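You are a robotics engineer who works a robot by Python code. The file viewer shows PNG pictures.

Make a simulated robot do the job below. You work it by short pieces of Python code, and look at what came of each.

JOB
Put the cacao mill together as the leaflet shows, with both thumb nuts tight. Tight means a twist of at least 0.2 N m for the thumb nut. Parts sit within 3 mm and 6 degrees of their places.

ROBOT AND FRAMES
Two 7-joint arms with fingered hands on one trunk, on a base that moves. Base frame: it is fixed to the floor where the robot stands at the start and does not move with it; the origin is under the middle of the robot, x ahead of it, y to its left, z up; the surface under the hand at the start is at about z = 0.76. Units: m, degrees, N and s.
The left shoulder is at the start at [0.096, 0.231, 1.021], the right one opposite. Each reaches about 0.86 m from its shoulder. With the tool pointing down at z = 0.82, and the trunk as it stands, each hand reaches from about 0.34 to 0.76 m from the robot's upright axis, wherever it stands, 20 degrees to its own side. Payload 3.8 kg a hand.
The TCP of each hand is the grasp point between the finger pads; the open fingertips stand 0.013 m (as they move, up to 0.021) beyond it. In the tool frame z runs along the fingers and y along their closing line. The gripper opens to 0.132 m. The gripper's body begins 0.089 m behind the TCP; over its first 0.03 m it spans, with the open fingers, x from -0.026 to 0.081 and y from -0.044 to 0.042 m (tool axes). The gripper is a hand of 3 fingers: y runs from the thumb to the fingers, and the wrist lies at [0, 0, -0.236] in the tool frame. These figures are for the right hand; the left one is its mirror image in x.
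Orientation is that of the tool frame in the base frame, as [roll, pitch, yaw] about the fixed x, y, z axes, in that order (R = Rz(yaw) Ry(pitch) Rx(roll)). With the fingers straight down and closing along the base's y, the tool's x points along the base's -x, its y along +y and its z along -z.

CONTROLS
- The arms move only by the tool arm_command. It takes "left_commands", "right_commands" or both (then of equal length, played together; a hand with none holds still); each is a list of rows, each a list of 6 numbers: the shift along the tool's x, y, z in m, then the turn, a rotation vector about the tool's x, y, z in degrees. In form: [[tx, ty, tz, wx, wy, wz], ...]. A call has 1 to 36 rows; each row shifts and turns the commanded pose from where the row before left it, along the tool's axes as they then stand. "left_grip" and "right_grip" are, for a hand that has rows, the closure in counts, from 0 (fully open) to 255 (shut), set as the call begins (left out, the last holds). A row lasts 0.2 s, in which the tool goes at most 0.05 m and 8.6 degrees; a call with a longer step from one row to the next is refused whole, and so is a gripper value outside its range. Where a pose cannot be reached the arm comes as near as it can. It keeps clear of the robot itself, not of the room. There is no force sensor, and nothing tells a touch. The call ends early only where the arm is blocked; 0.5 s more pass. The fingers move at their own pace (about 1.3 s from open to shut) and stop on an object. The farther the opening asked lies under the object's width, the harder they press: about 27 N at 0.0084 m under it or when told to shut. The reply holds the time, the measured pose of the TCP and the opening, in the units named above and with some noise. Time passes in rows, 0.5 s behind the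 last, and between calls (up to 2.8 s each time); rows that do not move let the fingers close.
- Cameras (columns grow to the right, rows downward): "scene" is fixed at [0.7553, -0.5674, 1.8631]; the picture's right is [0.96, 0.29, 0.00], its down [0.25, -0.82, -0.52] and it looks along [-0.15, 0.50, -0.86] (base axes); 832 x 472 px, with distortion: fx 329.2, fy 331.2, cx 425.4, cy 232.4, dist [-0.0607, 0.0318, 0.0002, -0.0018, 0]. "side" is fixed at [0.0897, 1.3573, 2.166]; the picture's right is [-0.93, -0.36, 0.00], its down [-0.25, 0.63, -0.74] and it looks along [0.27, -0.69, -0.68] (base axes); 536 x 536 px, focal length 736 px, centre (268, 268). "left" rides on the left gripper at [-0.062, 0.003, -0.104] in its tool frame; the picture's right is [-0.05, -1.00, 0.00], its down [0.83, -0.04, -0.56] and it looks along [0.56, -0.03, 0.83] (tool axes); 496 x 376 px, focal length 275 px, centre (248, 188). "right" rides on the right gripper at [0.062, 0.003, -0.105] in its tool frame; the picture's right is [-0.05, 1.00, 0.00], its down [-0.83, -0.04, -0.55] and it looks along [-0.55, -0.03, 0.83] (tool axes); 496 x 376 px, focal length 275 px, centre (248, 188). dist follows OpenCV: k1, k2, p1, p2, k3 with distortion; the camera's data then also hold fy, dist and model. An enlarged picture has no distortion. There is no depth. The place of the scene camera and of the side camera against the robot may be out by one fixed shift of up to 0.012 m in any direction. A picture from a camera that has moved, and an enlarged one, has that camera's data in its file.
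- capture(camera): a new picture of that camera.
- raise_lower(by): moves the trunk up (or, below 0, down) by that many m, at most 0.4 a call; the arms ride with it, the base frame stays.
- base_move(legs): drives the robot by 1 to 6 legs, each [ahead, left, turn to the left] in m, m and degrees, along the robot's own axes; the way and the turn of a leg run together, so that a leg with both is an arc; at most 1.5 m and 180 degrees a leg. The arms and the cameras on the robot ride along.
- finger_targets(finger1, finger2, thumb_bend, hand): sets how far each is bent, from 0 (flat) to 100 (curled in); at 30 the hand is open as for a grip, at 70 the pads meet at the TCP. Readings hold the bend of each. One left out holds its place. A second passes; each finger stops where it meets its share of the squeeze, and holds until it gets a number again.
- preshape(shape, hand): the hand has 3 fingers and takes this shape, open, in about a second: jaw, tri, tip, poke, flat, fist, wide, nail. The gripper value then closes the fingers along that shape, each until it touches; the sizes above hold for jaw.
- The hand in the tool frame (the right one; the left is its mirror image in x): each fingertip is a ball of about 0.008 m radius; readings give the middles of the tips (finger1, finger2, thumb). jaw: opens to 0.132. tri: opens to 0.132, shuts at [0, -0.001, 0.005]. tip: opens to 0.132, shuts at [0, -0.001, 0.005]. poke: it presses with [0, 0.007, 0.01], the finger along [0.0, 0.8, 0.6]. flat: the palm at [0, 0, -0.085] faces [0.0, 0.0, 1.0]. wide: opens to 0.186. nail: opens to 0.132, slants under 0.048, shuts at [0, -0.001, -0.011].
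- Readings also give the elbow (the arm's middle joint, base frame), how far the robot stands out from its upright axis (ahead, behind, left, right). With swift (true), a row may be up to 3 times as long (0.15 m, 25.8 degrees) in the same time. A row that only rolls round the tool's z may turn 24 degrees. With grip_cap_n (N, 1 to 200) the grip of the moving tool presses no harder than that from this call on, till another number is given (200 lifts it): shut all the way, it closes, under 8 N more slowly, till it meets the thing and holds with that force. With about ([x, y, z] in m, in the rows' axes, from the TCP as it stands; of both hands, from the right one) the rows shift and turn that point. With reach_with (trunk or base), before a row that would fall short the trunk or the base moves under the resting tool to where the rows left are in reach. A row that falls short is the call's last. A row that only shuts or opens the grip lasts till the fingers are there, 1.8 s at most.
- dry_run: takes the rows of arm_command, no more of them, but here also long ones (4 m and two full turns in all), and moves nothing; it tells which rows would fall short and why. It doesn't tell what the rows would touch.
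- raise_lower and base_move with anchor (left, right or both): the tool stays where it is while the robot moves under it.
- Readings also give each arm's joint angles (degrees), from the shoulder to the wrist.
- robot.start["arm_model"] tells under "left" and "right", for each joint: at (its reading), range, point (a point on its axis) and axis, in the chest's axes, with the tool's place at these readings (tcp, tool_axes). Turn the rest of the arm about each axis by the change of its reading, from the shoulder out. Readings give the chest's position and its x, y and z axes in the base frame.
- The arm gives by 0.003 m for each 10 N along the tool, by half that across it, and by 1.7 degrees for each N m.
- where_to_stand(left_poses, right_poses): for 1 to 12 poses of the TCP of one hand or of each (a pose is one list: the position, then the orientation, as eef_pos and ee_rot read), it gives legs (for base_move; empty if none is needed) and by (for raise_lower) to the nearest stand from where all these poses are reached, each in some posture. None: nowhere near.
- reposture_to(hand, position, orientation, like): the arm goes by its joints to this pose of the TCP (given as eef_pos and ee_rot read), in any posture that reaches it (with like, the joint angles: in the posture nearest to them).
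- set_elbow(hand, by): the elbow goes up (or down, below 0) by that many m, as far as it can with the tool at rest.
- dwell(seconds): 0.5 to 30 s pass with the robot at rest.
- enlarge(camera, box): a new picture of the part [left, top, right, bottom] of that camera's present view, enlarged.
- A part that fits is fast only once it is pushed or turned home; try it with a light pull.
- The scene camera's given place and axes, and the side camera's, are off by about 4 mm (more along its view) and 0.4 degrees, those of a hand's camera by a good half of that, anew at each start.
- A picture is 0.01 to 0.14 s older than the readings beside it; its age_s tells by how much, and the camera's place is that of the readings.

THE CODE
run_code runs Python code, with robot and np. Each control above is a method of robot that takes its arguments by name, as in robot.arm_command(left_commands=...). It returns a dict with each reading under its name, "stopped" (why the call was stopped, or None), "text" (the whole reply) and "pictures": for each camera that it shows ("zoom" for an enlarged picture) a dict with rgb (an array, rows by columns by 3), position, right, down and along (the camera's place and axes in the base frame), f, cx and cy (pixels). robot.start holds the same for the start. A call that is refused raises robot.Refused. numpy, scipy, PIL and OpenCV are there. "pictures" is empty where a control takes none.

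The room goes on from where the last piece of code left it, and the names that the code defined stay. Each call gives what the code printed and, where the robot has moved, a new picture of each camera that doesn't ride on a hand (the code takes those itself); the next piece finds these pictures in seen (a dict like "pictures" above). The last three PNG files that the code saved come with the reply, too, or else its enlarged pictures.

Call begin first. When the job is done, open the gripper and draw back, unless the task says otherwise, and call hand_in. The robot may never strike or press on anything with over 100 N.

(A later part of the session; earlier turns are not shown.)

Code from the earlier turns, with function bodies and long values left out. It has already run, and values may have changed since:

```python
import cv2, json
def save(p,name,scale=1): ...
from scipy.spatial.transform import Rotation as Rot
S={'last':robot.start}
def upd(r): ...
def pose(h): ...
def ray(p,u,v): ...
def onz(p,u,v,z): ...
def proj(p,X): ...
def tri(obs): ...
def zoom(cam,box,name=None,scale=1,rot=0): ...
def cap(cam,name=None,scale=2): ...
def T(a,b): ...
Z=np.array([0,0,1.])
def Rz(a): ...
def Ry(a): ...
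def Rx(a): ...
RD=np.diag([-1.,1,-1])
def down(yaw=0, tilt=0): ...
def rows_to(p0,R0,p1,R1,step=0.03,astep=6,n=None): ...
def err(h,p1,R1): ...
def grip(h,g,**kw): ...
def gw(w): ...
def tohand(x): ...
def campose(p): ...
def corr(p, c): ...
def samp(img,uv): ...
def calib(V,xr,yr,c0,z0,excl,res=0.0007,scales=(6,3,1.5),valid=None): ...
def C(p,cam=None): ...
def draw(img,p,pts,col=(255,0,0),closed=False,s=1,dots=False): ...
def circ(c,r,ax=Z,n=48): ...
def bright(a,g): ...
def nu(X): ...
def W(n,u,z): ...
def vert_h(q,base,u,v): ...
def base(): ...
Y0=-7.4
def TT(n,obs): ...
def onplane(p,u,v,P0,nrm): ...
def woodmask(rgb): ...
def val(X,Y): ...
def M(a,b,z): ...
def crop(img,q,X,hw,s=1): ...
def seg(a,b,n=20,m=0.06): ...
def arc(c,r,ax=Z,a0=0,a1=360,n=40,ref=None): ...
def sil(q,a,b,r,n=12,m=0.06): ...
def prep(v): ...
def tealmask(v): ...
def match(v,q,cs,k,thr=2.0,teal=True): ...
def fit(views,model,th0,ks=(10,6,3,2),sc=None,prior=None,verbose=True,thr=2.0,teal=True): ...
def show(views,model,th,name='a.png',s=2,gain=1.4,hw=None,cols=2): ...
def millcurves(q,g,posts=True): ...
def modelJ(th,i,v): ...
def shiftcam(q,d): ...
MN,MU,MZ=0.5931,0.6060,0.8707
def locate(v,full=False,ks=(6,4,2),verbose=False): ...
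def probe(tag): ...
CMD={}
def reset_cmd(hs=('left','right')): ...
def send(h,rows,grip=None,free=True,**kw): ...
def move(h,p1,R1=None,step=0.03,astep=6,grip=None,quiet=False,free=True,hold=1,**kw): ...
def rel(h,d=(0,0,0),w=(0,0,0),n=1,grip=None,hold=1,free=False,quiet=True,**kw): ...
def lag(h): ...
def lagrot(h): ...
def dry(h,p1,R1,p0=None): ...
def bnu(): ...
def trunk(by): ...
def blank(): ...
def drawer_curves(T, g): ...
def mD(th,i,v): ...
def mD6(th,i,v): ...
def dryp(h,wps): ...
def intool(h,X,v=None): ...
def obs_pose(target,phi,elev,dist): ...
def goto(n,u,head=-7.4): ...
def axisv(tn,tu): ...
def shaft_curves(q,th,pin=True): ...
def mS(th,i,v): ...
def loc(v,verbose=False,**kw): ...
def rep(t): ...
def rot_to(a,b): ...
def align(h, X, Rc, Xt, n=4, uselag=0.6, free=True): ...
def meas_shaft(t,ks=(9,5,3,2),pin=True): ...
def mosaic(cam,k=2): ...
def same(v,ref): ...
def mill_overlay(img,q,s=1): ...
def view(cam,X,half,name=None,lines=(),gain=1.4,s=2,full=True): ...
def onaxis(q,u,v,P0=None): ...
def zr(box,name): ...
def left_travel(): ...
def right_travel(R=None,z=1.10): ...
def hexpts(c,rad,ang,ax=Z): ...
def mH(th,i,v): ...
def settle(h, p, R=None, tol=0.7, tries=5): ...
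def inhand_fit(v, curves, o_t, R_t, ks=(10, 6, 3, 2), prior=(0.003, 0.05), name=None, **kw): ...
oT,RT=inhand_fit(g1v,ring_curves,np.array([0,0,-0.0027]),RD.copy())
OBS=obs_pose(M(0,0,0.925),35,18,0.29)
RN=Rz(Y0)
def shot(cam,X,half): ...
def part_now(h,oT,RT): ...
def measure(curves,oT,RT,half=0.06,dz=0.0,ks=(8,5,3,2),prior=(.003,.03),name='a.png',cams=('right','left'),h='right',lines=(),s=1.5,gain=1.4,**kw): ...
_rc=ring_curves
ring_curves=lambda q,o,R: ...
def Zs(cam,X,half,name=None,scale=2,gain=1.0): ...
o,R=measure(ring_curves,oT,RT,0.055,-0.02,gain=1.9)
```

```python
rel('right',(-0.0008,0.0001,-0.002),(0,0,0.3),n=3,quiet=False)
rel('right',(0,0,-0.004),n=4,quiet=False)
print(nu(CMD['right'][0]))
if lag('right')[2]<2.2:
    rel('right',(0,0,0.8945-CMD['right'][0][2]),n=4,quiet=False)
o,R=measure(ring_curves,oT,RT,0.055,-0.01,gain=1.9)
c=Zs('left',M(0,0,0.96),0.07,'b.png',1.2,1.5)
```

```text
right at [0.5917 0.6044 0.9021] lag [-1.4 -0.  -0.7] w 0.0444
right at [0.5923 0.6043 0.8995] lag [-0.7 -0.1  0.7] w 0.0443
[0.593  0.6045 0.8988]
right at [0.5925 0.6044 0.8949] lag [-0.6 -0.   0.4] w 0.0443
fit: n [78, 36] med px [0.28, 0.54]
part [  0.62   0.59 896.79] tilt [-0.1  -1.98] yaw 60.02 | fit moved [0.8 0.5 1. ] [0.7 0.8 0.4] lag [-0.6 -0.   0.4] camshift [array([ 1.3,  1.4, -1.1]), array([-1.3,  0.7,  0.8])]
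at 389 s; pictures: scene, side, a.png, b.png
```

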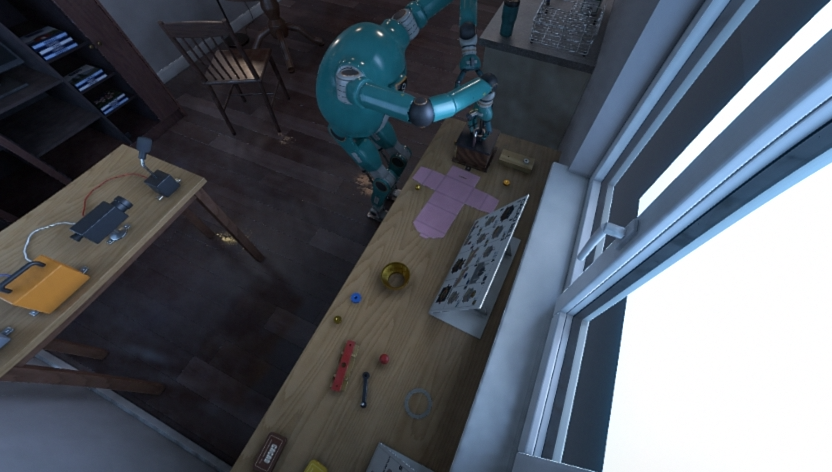

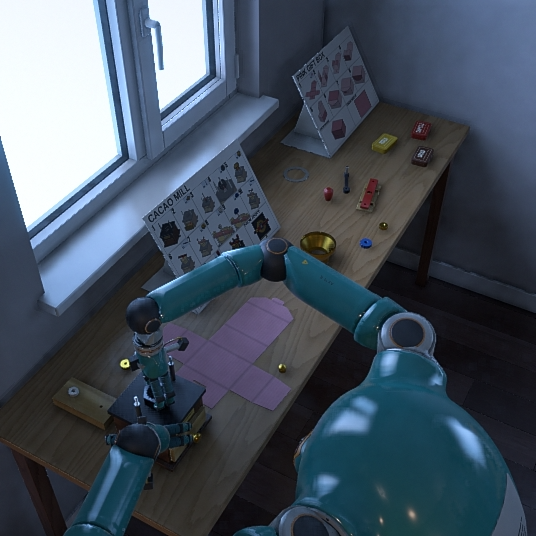

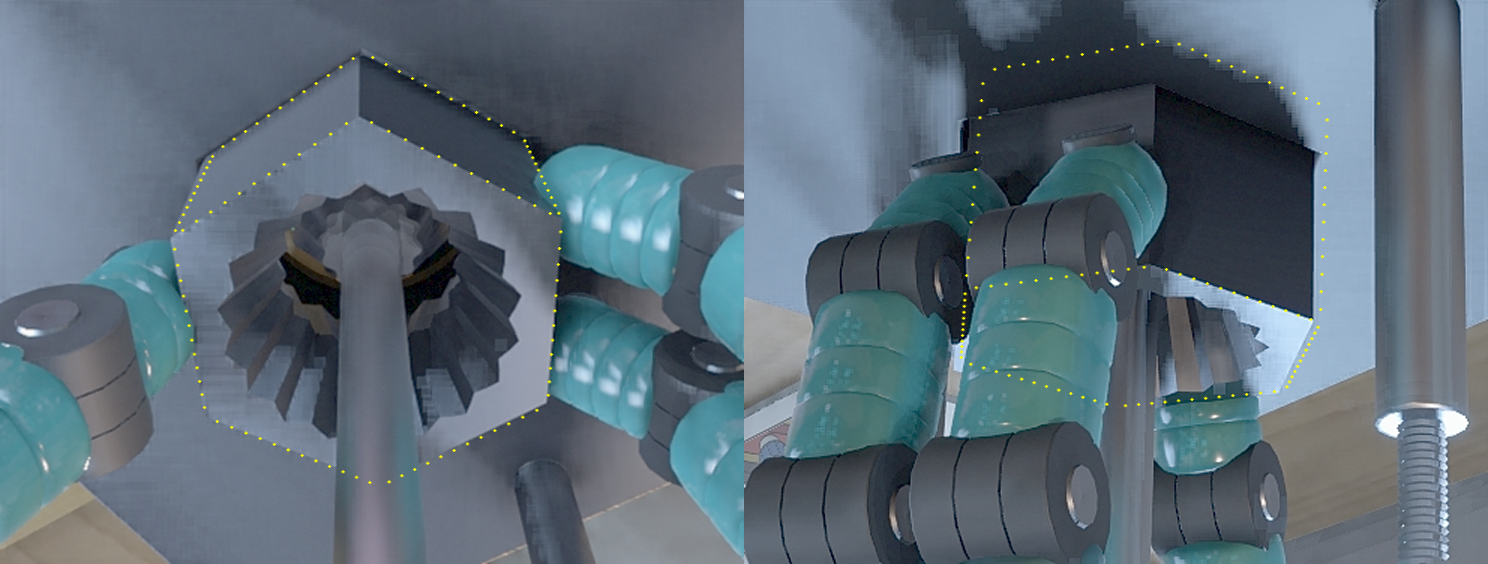

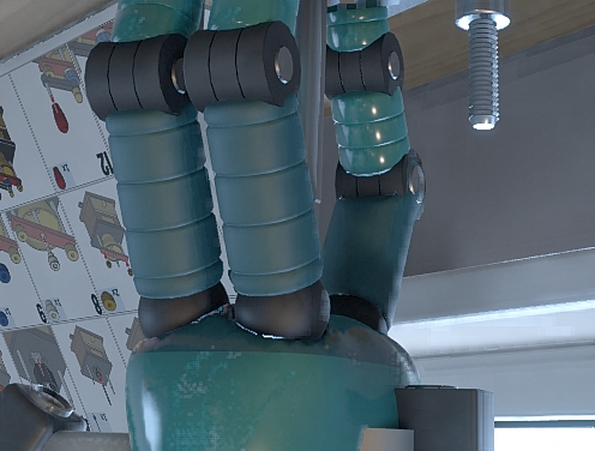

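```python
grip('right',gw(0.062)); rel('right',hold=4)
rel('right',(0,0,0.11),n=10,free=True,quiet=False)
a=shot('right',M(0,0,0.885),0.05); b=shot('left',M(0,0,0.885),0.055)
for v,n in((a,'a.png'),(b,'b.png')):
    img=cv2.resize(bright(v['rgb'],1.7),None,fx=1.5,fy=1.5,interpolation=cv2.INTER_CUBIC)
    draw(img,v['q'],hexpts(M(0,0,0.885),0.029,0),(255,0,0),s=1.5); v['img']=img
save(np.hstack([a['img'],b['img']]),'a.png')
```

```text
right at [0.5924 0.6024 1.0059] lag [-0.5 -1.6  1.1] w 0.0615
at 393 s; pictures: scene, side, a.png
```

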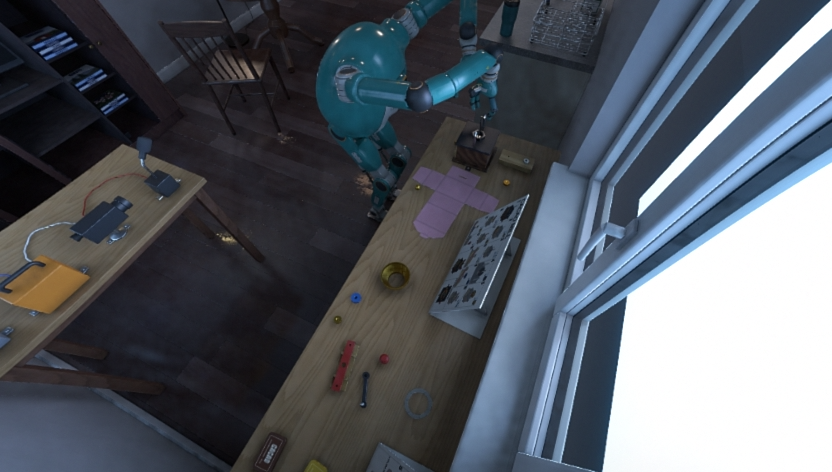

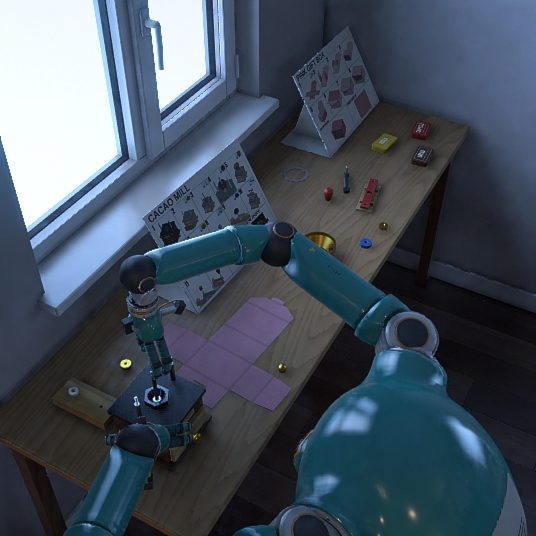

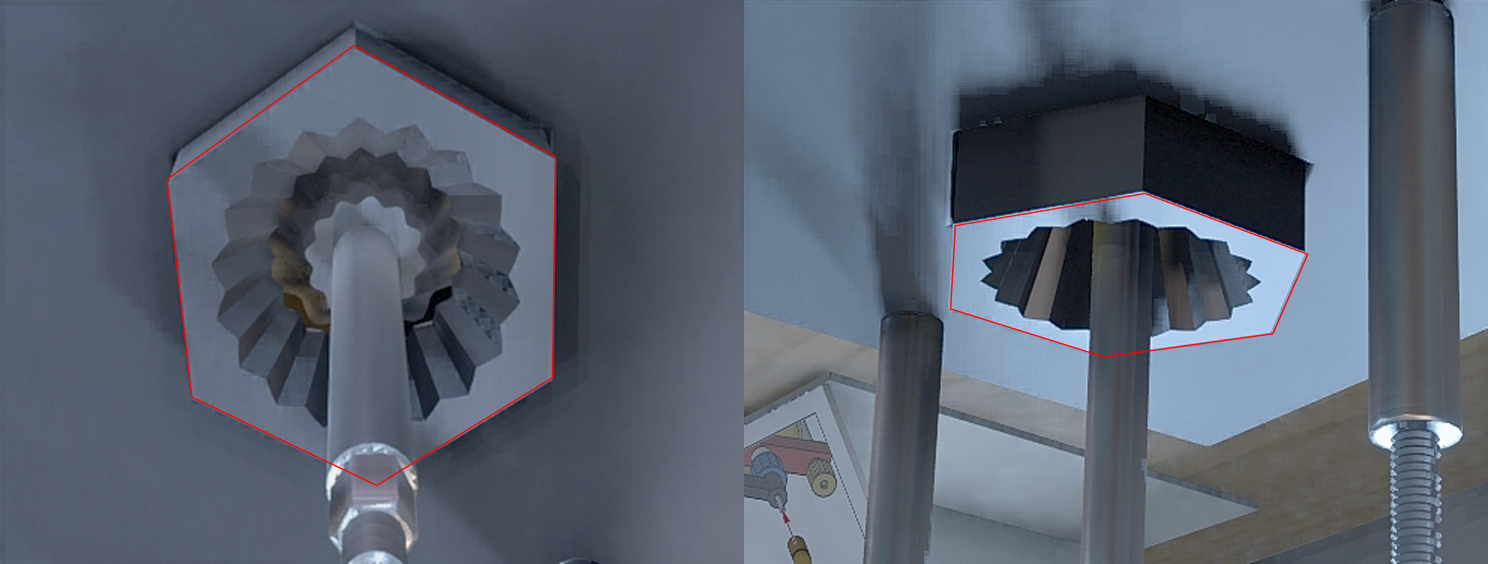

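```python
rel('right',(0,0,0.04),n=2,free=True)
left_travel(); right_travel(down(Y0+45,0)); grip('right',0)
goto(0.04,0.02)
move('right',W(0.50,-0.083,0.95),down(Y0,-8),hold=3)
h1=Zs('right',W(0.536,-0.085,0.79),0.08,'a.png',1.5,1.5)
move('right',W(0.53,-0.15,0.87),down(Y0+80,15),hold=3)
h2=Zs('right',W(0.536,-0.085,0.785),0.08,'b.png',1.5,1.5)
```

```text
base [0.0361 0.0147] -7.9 stopped None t 406.8
right at [ 0.5003 -0.0833  0.9497] err [ 0.3 -0.3 -0.3] [ 0.  -0.1 -0. ] J [117, 56, -78, 100, 109, -91, -20] w 0.1313
right at [ 0.5308 -0.1491  0.8691] err [ 0.8  0.9 -0.9] [-0.1 -0.1 -0.4] J [100, 74, -74, 110, 98, -69, -111] w 0.1313
at 413 s; pictures: scene, side, a.png, b.png
```

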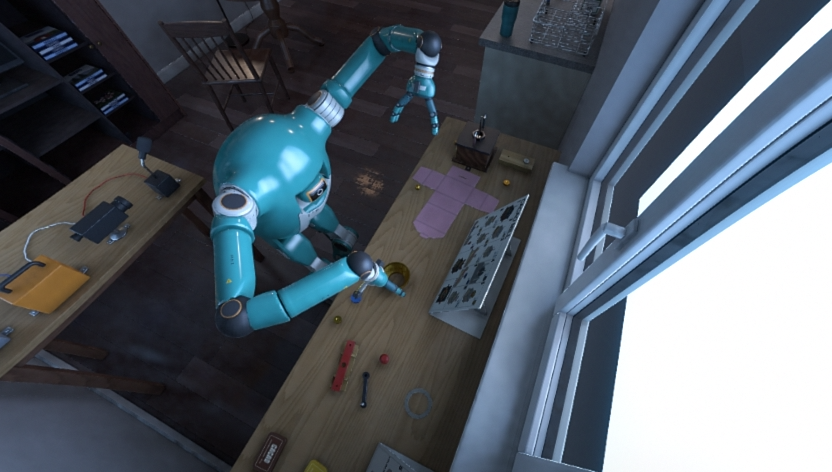

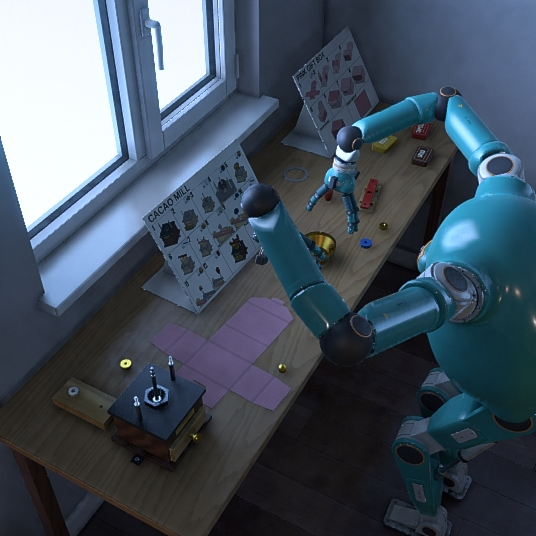

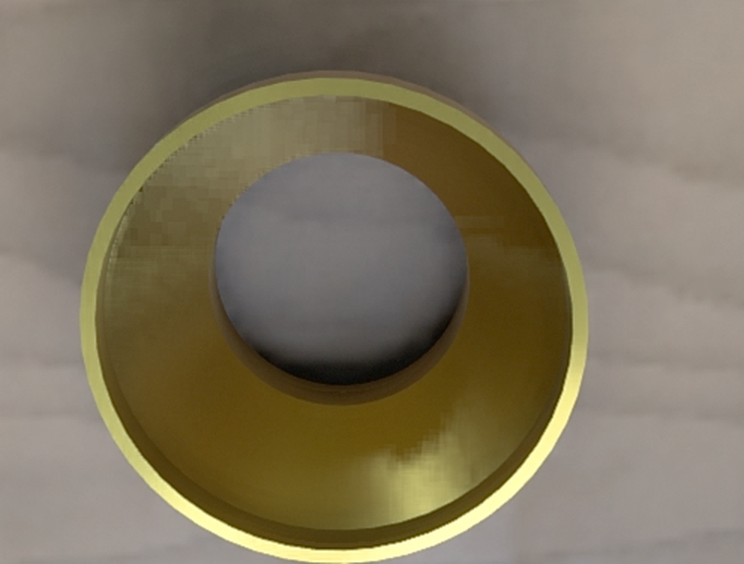

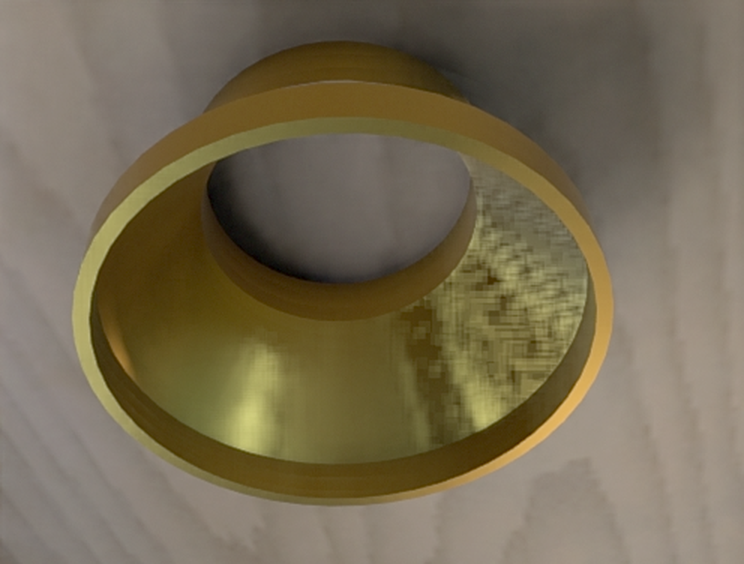

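```python
q1,q2=C(h1),C(h2)
c=TT('rim c',[(q1,334,312,1.5),(q2,342,323,1.5)])
def facing(q,c,a0,a1):
    a=np.degrees(np.arctan2(*nu(q['position']-c)[[1,0]])); return a+a0,a+a1
def mHp(th,i,v):
    q=C(v); c=W(*th[:3]); cb=W(th[0],th[1],th[7])
    return q,[arc(c,th[3],Z,*facing(q,c,70,290),40),arc(c,th[4],Z,*facing(q,c,-80,80),30),arc(cb,th[5],Z,*facing(q,c,110,250),24)]+([arc(cb,th[6],Z,*facing(q,c,-45,45),16)] if i==1 else [])
tP=fit([h1,h2],mHp,[*nu(c),0.050,0.047,0.0298,0.033,0.7595],ks=(12,8,5,3,2),prior=[.01]*7+[.0005]); print(tP)
print('band bottom',vert_h(q2,W(*tP[:3])+0.05*(lambda d:d/np.linalg.norm(d))((q2['position']-W(*tP[:3]))*[1,1,0]),340/1.5,82/1.5))
show([h1,h2],mHp,tP,s=1.2)
```

```text
rim c [ 0.5394 -0.0928  0.8038] [1.6 1.6]
fit: n [94, 110] med px [0.23, 0.29]
[ 0.5411 -0.093   0.812   0.0483  0.0481  0.0304  0.0347  0.759 ]
band bottom (np.float64(0.7996793187579518), np.float64(0.0006022841358715254))
at 413 s; pictures: a.png
```

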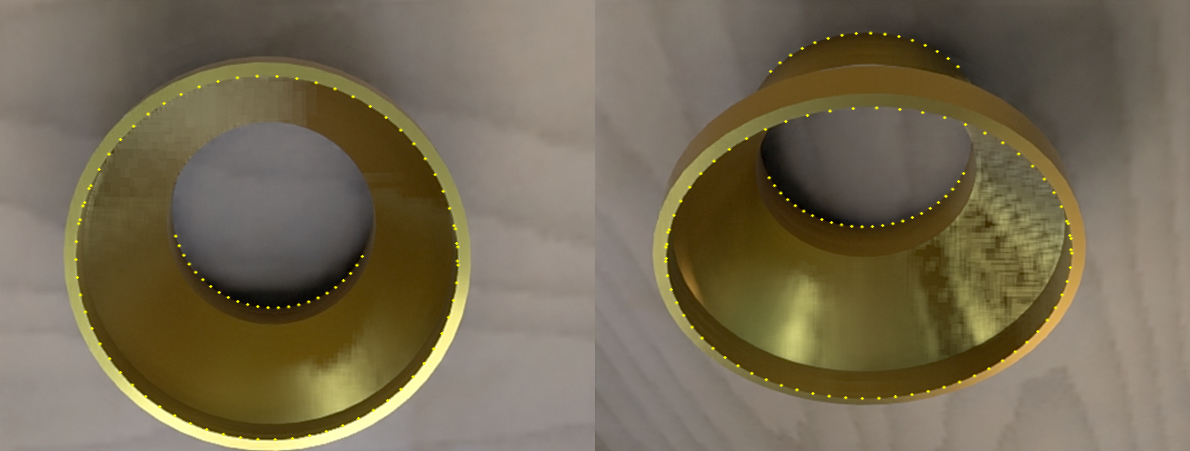

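```python
RH=down(Y0+90,0)
move('right',W(0.5411,-0.093,0.86),RH)
P=W(0.5411,-0.093,0.8112)
move('right',P,RH,step=0.01); settle('right',P,tol=0.9)
r=grip('right',255,grip_cap_n=15); r=rel('right',hold=3,quiet=False); print(r['right_fingertips'])
rel('right',(0,0,0.03),n=6,free=True); rel('right',(0,0,0.06),n=4,free=True,quiet=False)
def facingR(q,o,R,a0,a1):
    d=R.T@(q['position']-o); a=np.degrees(np.arctan2(d[1],d[0])); return a+a0,a+a1
def arcR(o,R,z,r,a0,a1,n): return arc(o+R[:,2]*z,r,R[:,2],a0,a1,n,ref=R[:,0])
def elev(q,o,R):
    d=q['position']-o; return np.degrees(np.arcsin(d@R[:,2]/np.linalg.norm(d)))
def hop_curves(q,o,R):
    if elev(q,o,R)>35:
        return [arcR(o,R,0,0.0482,0,360,60),arcR(o,R,-0.053,0.0304,*facingR(q,o,R,115,245),24)]
    return [arcR(o,R,0,0.051,*facingR(q,o,R,95,265),30),arcR(o,R,-0.053,0.034,*facingR(q,o,R,-75,75),30)]+sil(q,o-R[:,2]*0.052,o-R[:,2]*0.042,0.034,8)+sil(q,o-R[:,2]*0.008,o,0.051,6)
g1v=Zs('right',pose('right')[0]-Z*0.005,0.085)
oT,RT=inhand_fit(g1v,hop_curves,np.array([0,0,-0.001]),RD.copy(),name='a.png',ks=(8,5,3,2))
```

```text
right at [ 0.541  -0.0919  0.8605] err [-0.1  1.1  0.5] [ 0.1 -0.1  0.1] J [108, 55, -79, 100, 93, -83, -111] w 0.1313
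right at [ 0.5414 -0.0912  0.812 ] err [0.3 1.8 0.8] [0.2 0.  0.1] J [104, 53, -82, 99, 89, -78, -111] w 0.1313
right settled [ 0.6 -0.6  0.7] 3
right at [ 0.5417 -0.0935  0.8117] lag [ 0.6 -0.5  0.2] w 0.0927
[[0.0117, 0.0542, 0.0067], [-0.0121, 0.0538, 0.0043], [0.0005, -0.0573, 0.004]]
right at [ 0.5393 -0.0938  0.9006] lag [-1.2 -0.5 -0.9] w 0.0926
fit: n [80] med px [0.11]
in hand mm [-0.31 -1.65 -2.32] turn [ 0.28  0.67 -0.01]
at 424 s; pictures: scene, side, a.png
```

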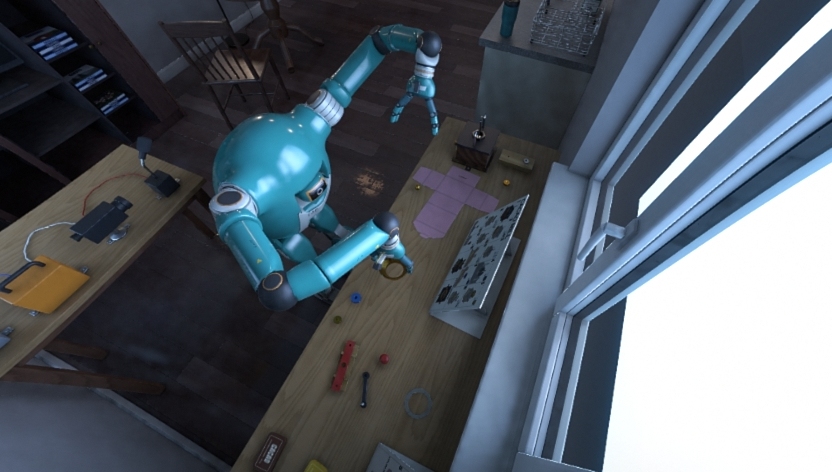

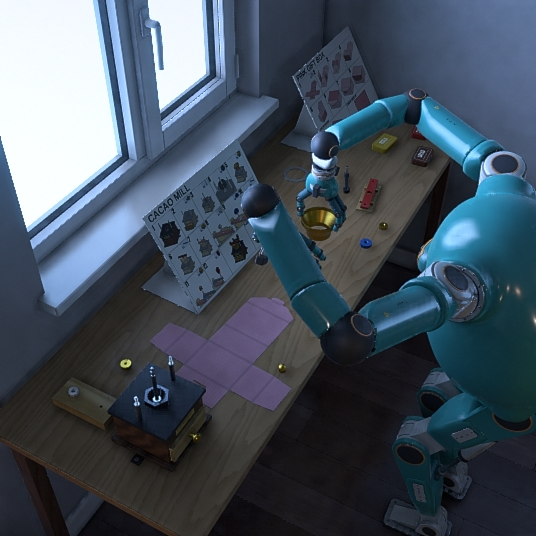

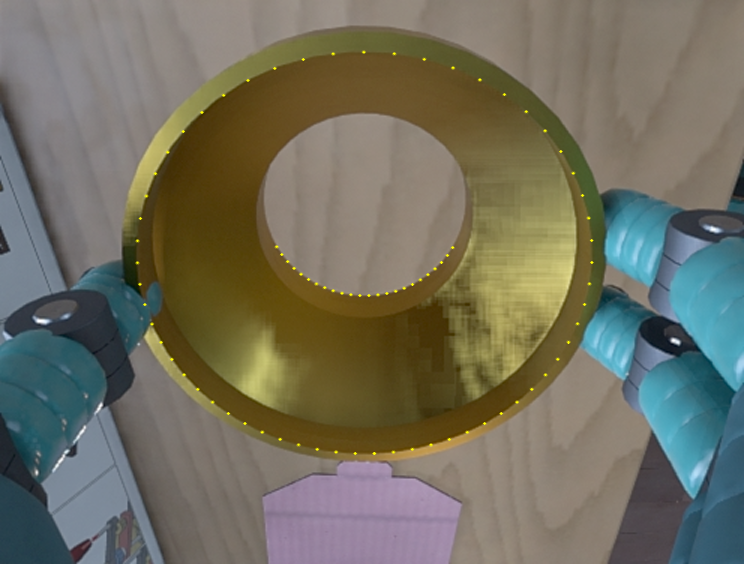

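```python
def left_obs(P=None):
    P=P or OBS
    move('left',W(0.47,0.82,1.06),down(Y0+110,-36),quiet=True)
    move('left',*P,hold=3,quiet=True)
def tool_for(o,R,oT,RT):
    Rt=R@RT.T; return o-Rt@oT,Rt
right_travel(RH,1.09)
goto(0.05,0.63)
p,Rt=tool_for(M(0,0,1.07),Rz(Y0+90),oT,RT)
move('right',p,Rt,step=0.02)
left_obs()
move('right',p-Z*0.085,Rt,step=0.01)
o,R=measure(hop_curves,oT,RT,0.085,-0.025,name=None)
align('right',o,rot_to(R[:,2],Z),M(0,0,0.946),n=8)
o,R=measure(hop_curves,oT,RT,0.075,-0.03)
```

```text
base [0.0514 0.6294] -7.6 stopped None t 431.9
right at [0.5914 0.6016 1.0682] err [ 0.  -4.1  0.5] [ 0.3  0.  -0.2] J [130, 39, -72, 69, 106, -103, -118] w 0.0929
right at [0.5931 0.6057 0.9834] err [1.7 0.  0.7] [ 0.  -0.2  0.3] J [121, 39, -74, 76, 101, -95, -115] w 0.0929
code19:8: RuntimeWarning: invalid value encountered in sqrt
  a=np.array(a);b=np.array(b); ax=(b-a)/np.linalg.norm(b-a); v=q['position']-a; v=v-ax*(v@ax); d=np.linalg.norm(v); v/=d; w=np.cross(ax,v); c=r/d; s=np.sqrt(1-c*c)
fit: n [82, 43] med px [0.24, 0.59]
part [  1.9   -2.   984.48] tilt [ 0.18 -0.62] yaw 90.32 | fit moved [-1.7 -1.3 -1.1] [0.6 0.4 0. ] lag [1.1 0.  0.5] camshift [array([ 1.9, -0.7, -0.1]), array([ 0.2,  0.2, -1.5])]
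fit: n [66, 69] med px [0.42, 0.38]
part [ -1.04   1.87 945.39] tilt [-0.5 -0.1] yaw 90.19 | fit moved [-0.5 -1.  -1.8] [ 0.5 -0.4 -0. ] lag [-0.8  0.6  0.1] camshift [array([0.9, 0.2, 0. ]), array([ 1. , -0.5, -1.8])]
at 443 s; pictures: scene, side, a.png
```

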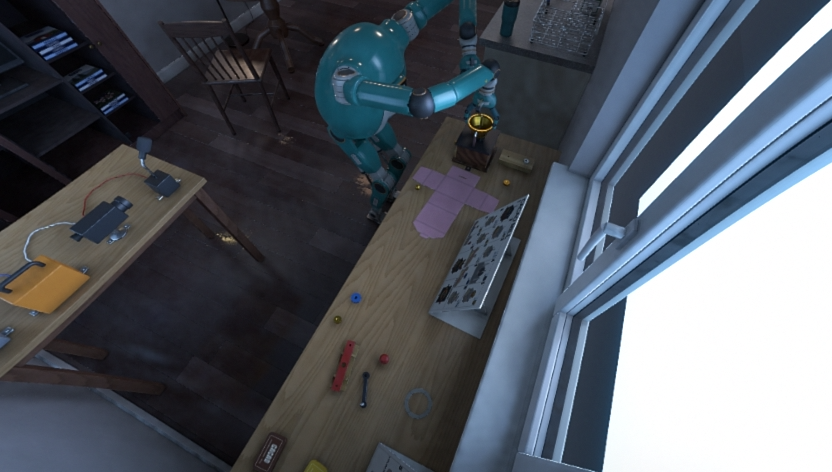

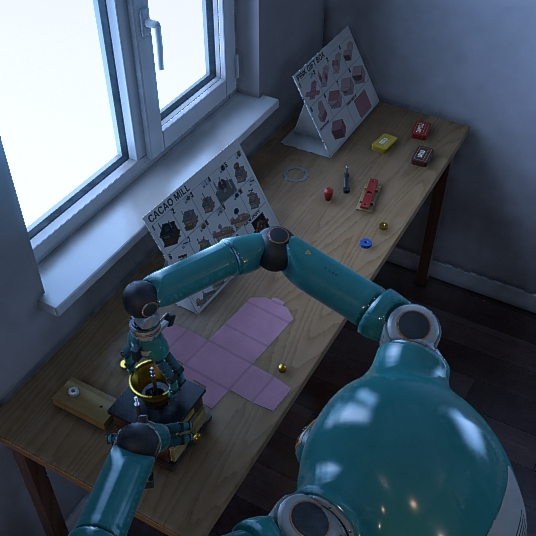

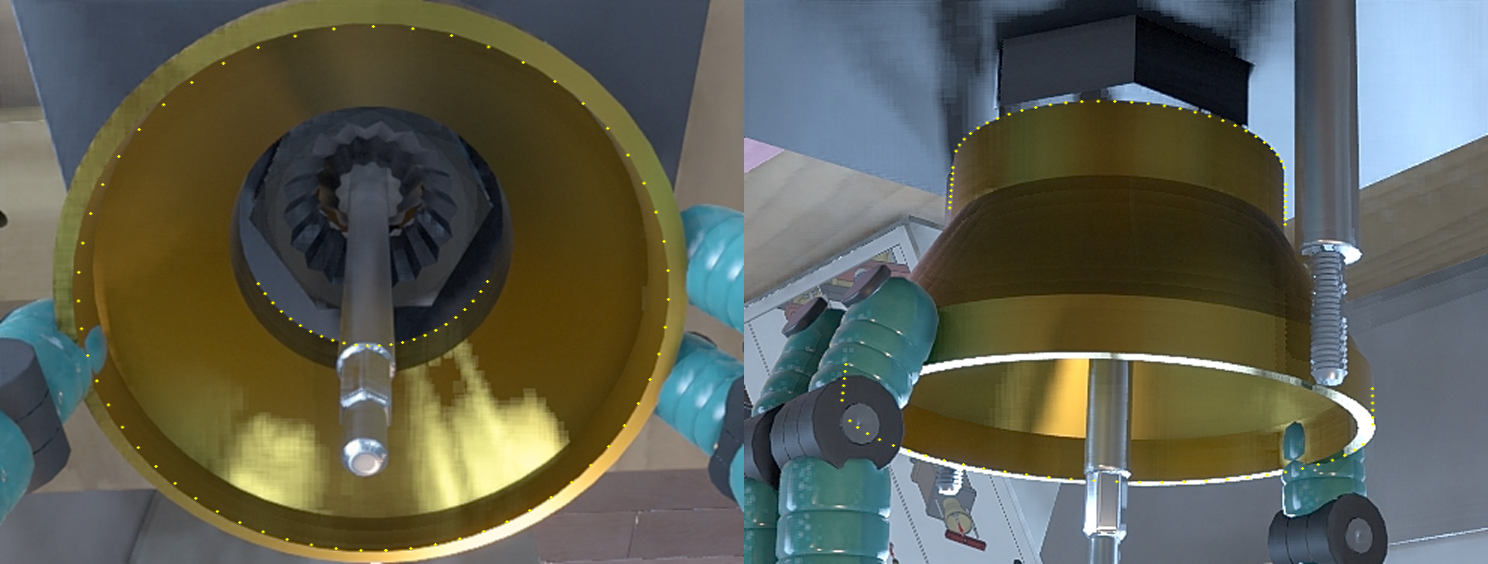

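```python
def servo(meas,target,K=3,dz=-0.0012,h='right',first=None):
    # meas() -> entry point (world). Averages out the landing scatter; the aim ends on the mean.
    errs=[];cum=np.zeros(2)
    for k in range(K):
        X=first if (k==0 and first is not None) else meas()
        e=nu(X-target)[:2]; errs.append(e-cum)
        d=-np.mean(errs,0)-cum; cum+=d
        print('  off',np.round(e*1000,2),'z',round(X[2],4),'-> step',np.round(d*1000,2))
        rel(h,(d[0],d[1],dz),n=2,hold=2)
def mh():
    o,R=measure(hop_curves,oT,RT,0.075,-0.03,name=None,verbose=False); return o-R[:,2]*0.053
servo(mh,M(0,0,0),K=3,first=o-R[:,2]*0.053)
for d in [0.004,0.004,0.005,0.004]:
    rel('right',(0,0,-d),n=3,quiet=False)
    if lag('right')[2]>2.2: break
o,R=measure(hop_curves,oT,RT,0.075,-0.03)
```

```text
off [-0.58  1.96] z 0.8924 -> step [ 0.58 -1.96]
part [  0.12   2.59 945.72] tilt [-0.54 -0.45] yaw 90.19 | fit moved [ 0.4 -1.8 -1.6] [ 0.8 -0.5 -0. ] lag [-0.6  0.5  1.2] camshift [array([0.4, 3.8, 0.3]), array([ 1. , -0.6, -1.9])]
  off [0.62 3.01] z 0.8927 -> step [-0.31 -1.5 ]
part [  0.25   1.12 944.32] tilt [-0.36 -0.35] yaw 90.21 | fit moved [-0.5  0.1 -1.2] [ 0.7 -0.3  0. ] lag [ 0.3 -1.4  0.9] camshift [array([0.9, 3.8, 0. ]), array([ 1. , -0.6, -1.9])]
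  off [0.59 1.44] z 0.8913 -> step [-0.2  -0.48]
right at [0.591  0.6036 0.9375] lag [ 0.1 -0.1  0.4] w 0.0933
right at [0.5903 0.6037 0.9335] lag [-0.6 -0.1  0.4] w 0.0933
right at [0.5927 0.6036 0.929 ] lag [ 1.8 -0.2  0.9] w 0.0934
right at [0.5915 0.6044 0.925 ] lag [0.6 0.6 0.9] w 0.0934
fit: n [55, 74] med px [0.43, 0.48]
part [ -0.79  -2.16 925.32] tilt [-0.68 -1.91] yaw 90.26 | fit moved [-1.7 -1.  -2.2] [ 2.3 -0.6  0. ] lag [0.6 0.6 0.9] camshift [array([0.8, 0.1, 0.2]), array([ 0.8, -0.4, -1.6])]
at 449 s; pictures: scene, side, a.png
```

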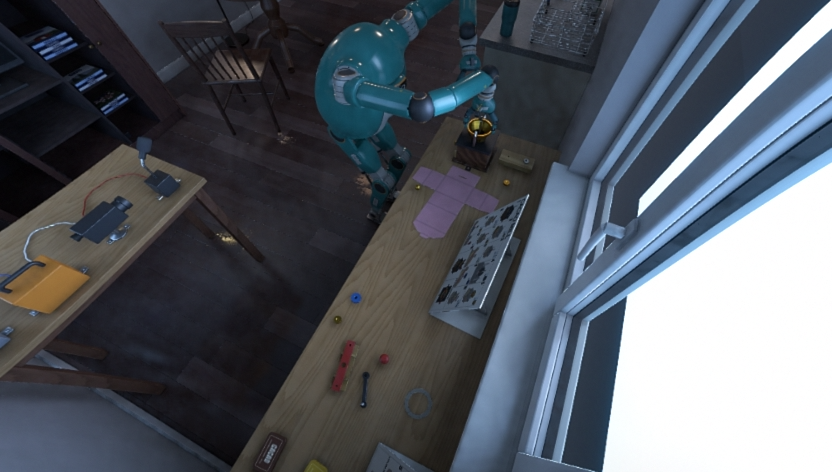

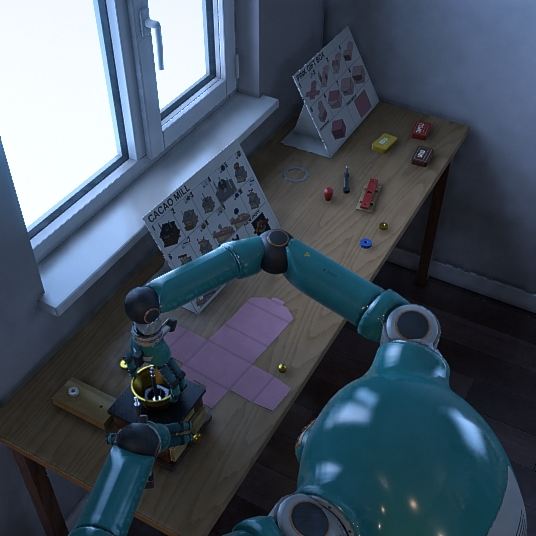

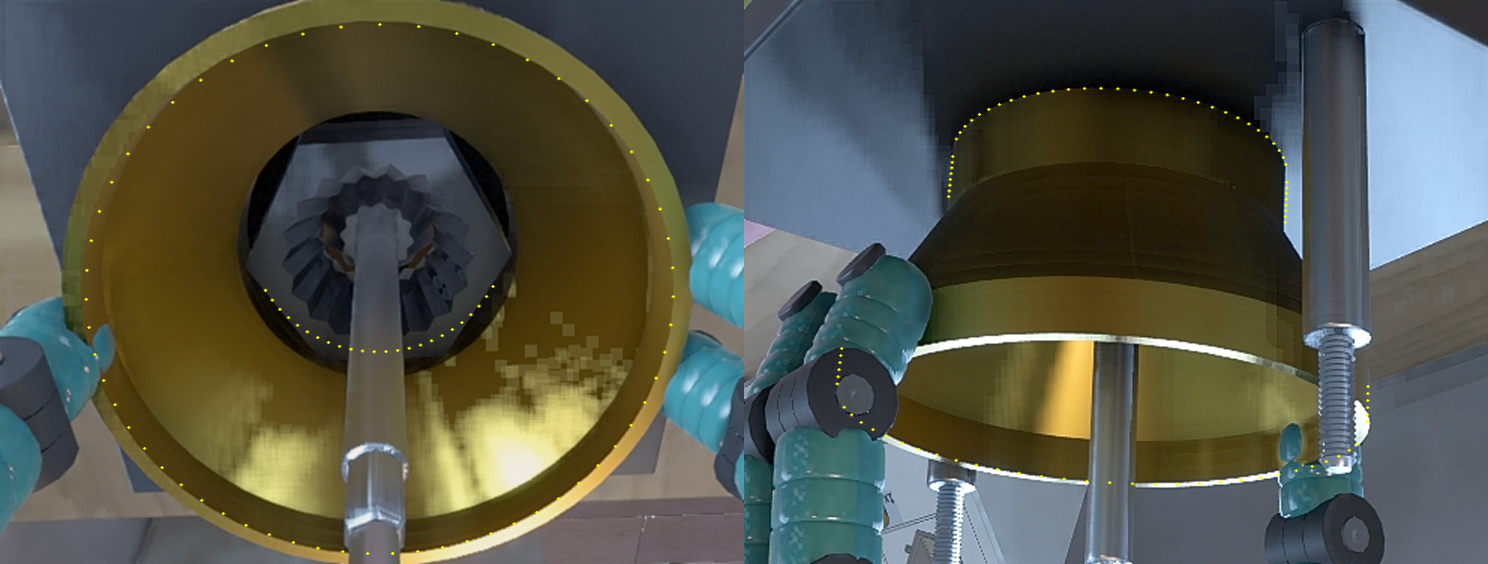

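```python
rel('right',(0,0.0005,-0.002),n=2,quiet=False)
grip('right',gw(0.122)); rel('right',hold=4)
rel('right',(0,0,0.11),n=10,free=True,quiet=False)
vs=[shot('right',M(0,0,0.90),0.085),shot('left',M(0,0,0.90),0.08)]
m=lambda th,i,v:(v['q'],hop_curves(v['q'],M(*th[:3]),Rot.from_rotvec(W(th[3],th[4],0)).as_matrix()@RN))
t=fit(vs,m,[0,0,0.9237,0,0],ks=(6,4,2),prior=[.003]*3+[.03]*2); print(t[:3],np.degrees(t[3:])); show(vs,m,t,s=1.3)
```

```text
right at [0.5903 0.6062 0.9245] lag [-0.5  1.9  2.4] w 0.0933
right at [0.5904 0.6043 1.0308] lag [-0.3 -0.  -1. ] w 0.1218
fit: n [75, 79] med px [0.58, 0.46]
[-0.0004 -0.0014  0.924 ] [ 0.126  -0.0594]
at 455 s; pictures: scene, side, a.png
```

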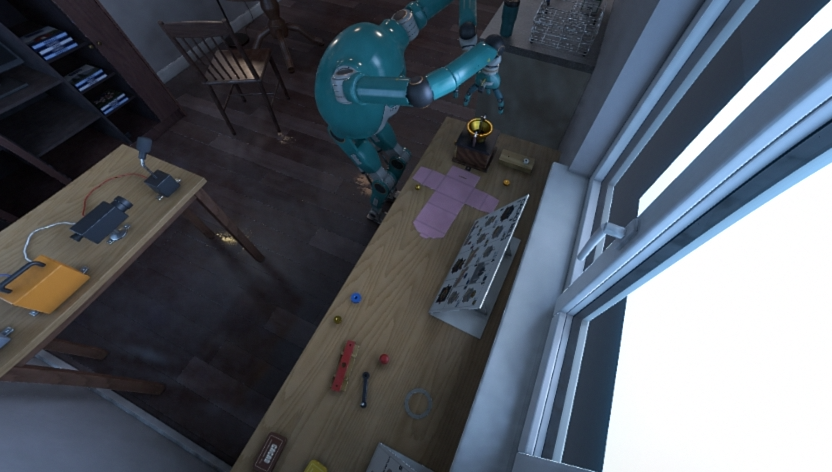

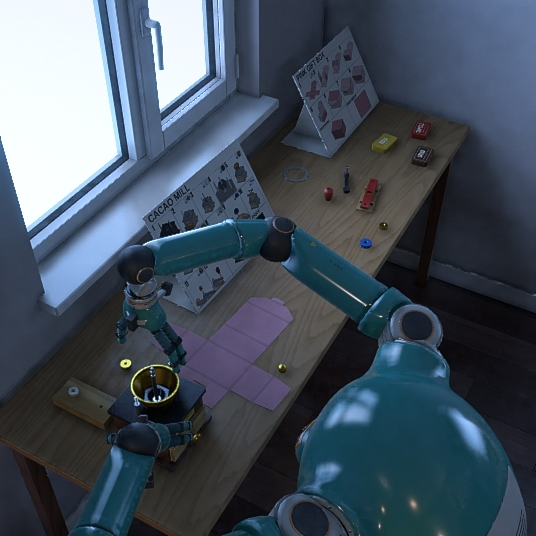

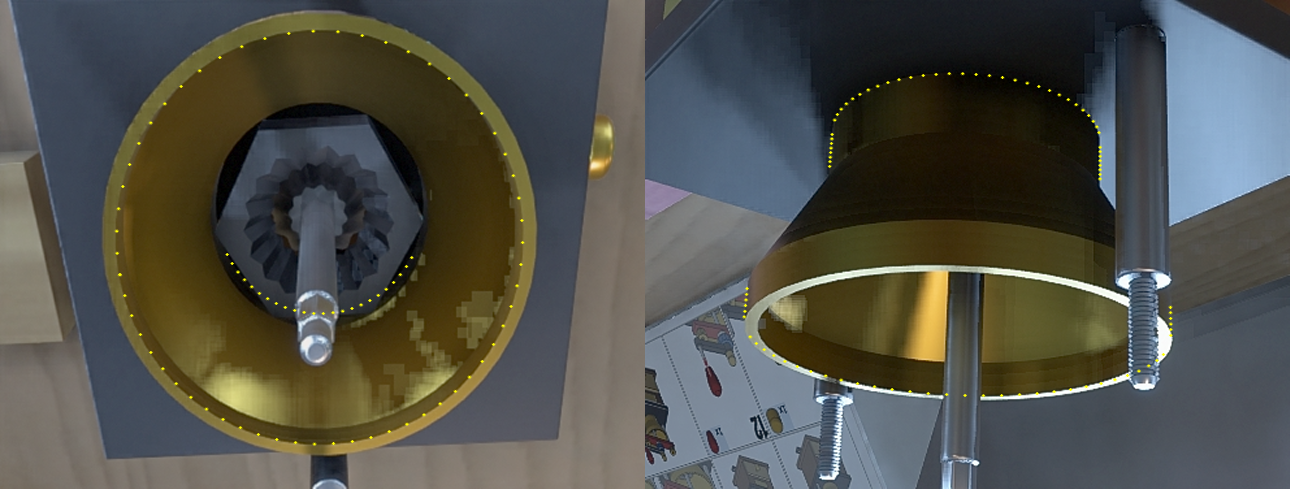

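```python
rel('right',(0,0,0.03),n=2,free=True)
left_travel(); right_travel(RH); grip('right',0)
goto(0.04,-0.26)
move('right',W(0.518,-0.42,0.93),down(Y0+90,-8),hold=3)
b1=Zs('right',W(0.518,-0.41,0.78),0.125,'a.png',2,1.4)
move('right',W(0.47,-0.41,0.86),down(Y0,15),hold=3)
b2=Zs('right',W(0.518,-0.41,0.78),0.10,'b.png',2,1.4)
```

```text
base [ 0.0203 -0.2686] -9.6 stopped None t 469.9
right at [ 0.5186 -0.42    0.9294] err [ 0.6 -0.  -0.6] [ 0.1 -0.  -0. ] J [114, 56, -78, 100, 96, -95, -112] w 0.1322
right at [ 0.4696 -0.4089  0.8596] err [-0.4  1.1 -0.4] [ 0.  -0.2 -0. ] J [106, 64, -80, 127, 74, -79, -2] w 0.1322
at 476 s; pictures: scene, side, a.png, b.png
```

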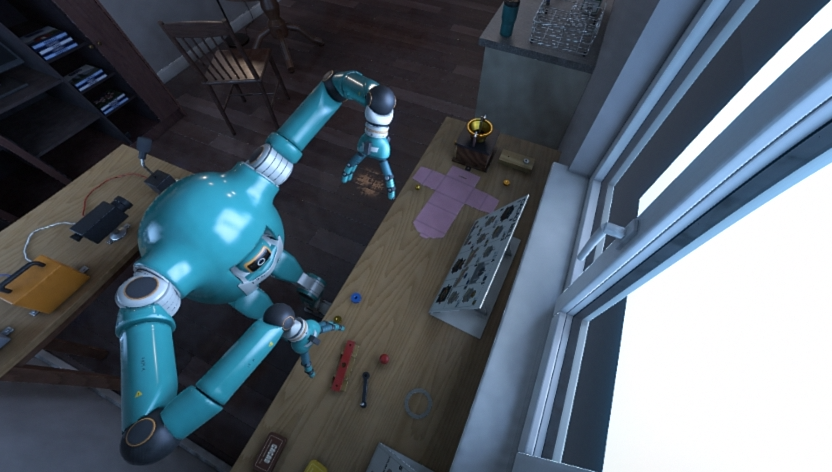

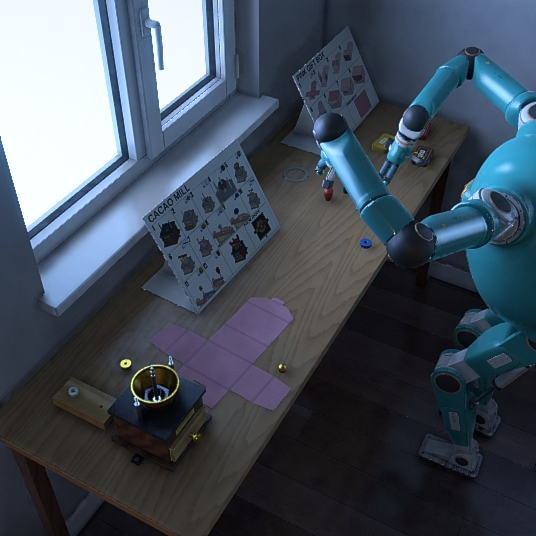

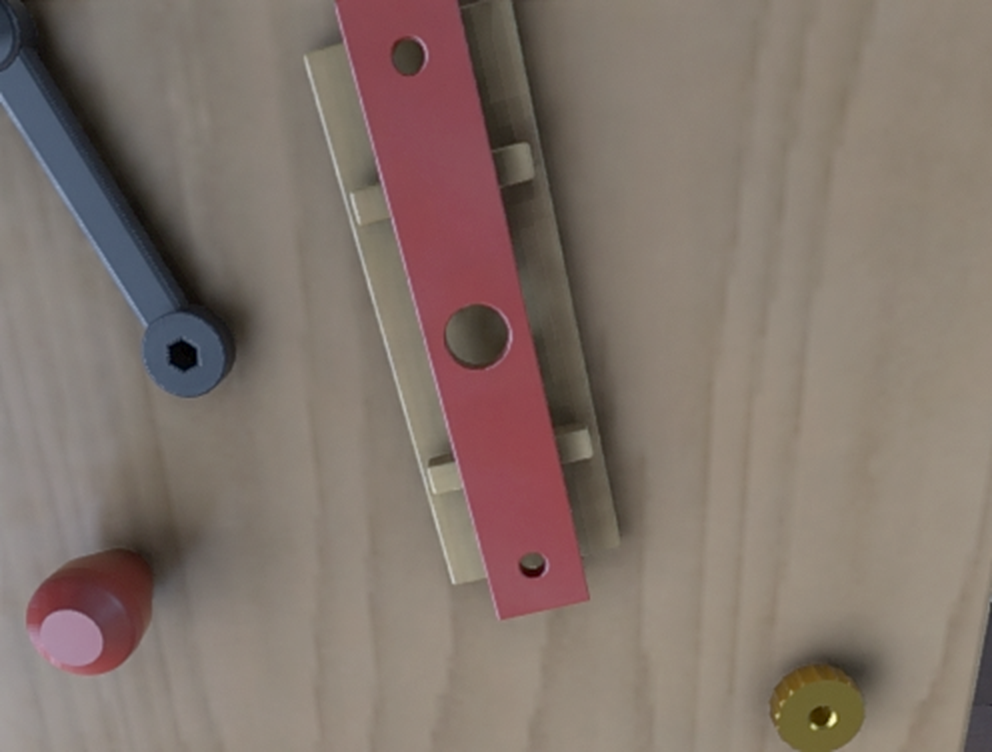

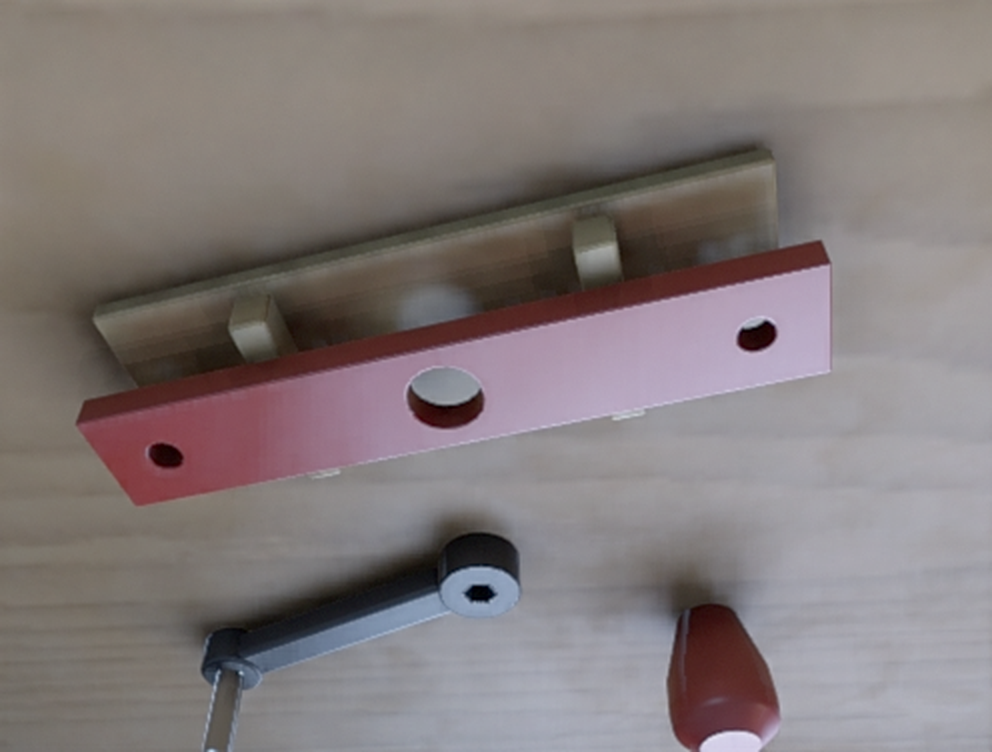

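```python
q1,q2=C(b1),C(b2)
hA=TT('hole A',[(q1,409,56,2),(q2,165,455,2)]); hB=TT('hole B',[(q1,533,565,2),(q2,757,334,2)]); hC=TT('hole C',[(q1,478,337,2),(q2,445,397,2)])
BG=dict(L=0.075,w=0.012,t=0.006,rh=0.0036,rc=0.0072,s=0.062)
def br_curves(q,o,R,g=None,holes=True):
    g=g or BG; P=lambda x,y,z=0:o+R@np.array([x,y,z]); L,w,t=g['L'],g['w'],g['t']
    cs=[seg(P(-L,w),P(L,w),30),seg(P(-L,-w),P(L,-w),30),seg(P(L,-w),P(L,w),8,0.12),seg(P(-L,-w),P(-L,w),8,0.12)]
    d=R.T@(q['position']-o)
    if abs(d[1])>0.05: s=np.sign(d[1]); cs.append(seg(P(-L,s*w,-t),P(L,s*w,-t),30))
    if abs(d[0])>L+0.04: s=np.sign(d[0]); cs.append(seg(P(s*L,-w,-t),P(s*L,w,-t),8,0.12))
    if holes: cs+=[arcR(P(x,0),R,0,r,0,345,n) for x,r,n in[(-g['s'],g['rh'],14),(g['s'],g['rh'],14),(0,g['rc'],24)]]
    return cs
def mB(th,i,v):
    g=dict(zip(['L','w','t','rh','rc','s'],th[4:10])); return C(v),br_curves(C(v),W(*th[:3]),Rz(Y0+np.degrees(th[3])),g)
d=nu(hB-hA)
tB=fit([b1,b2],mB,[*nu(hC),np.arctan2(d[1],d[0]),*BG.values()],ks=(10,6,4,2),prior=[.01]*3+[.05]+[.003]*6); print(tB,np.degrees(tB[3]))
show([b1,b2],mB,tB,s=1.3)
```

```text
hole A [ 0.5336 -0.4815  0.7824] [0.53 0.53]
hole B [ 0.5098 -0.3589  0.7813] [0.16 0.16]
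hole C [ 0.5216 -0.4203  0.7818] [0.35 0.35]
fit: n [117, 156] med px [0.29, 0.28]
[ 0.5216 -0.4205  0.7822  1.7648  0.0765  0.0128  0.0003  0.0036  0.0078
  0.0625] 101.11755495572108
at 476 s; pictures: a.png
```

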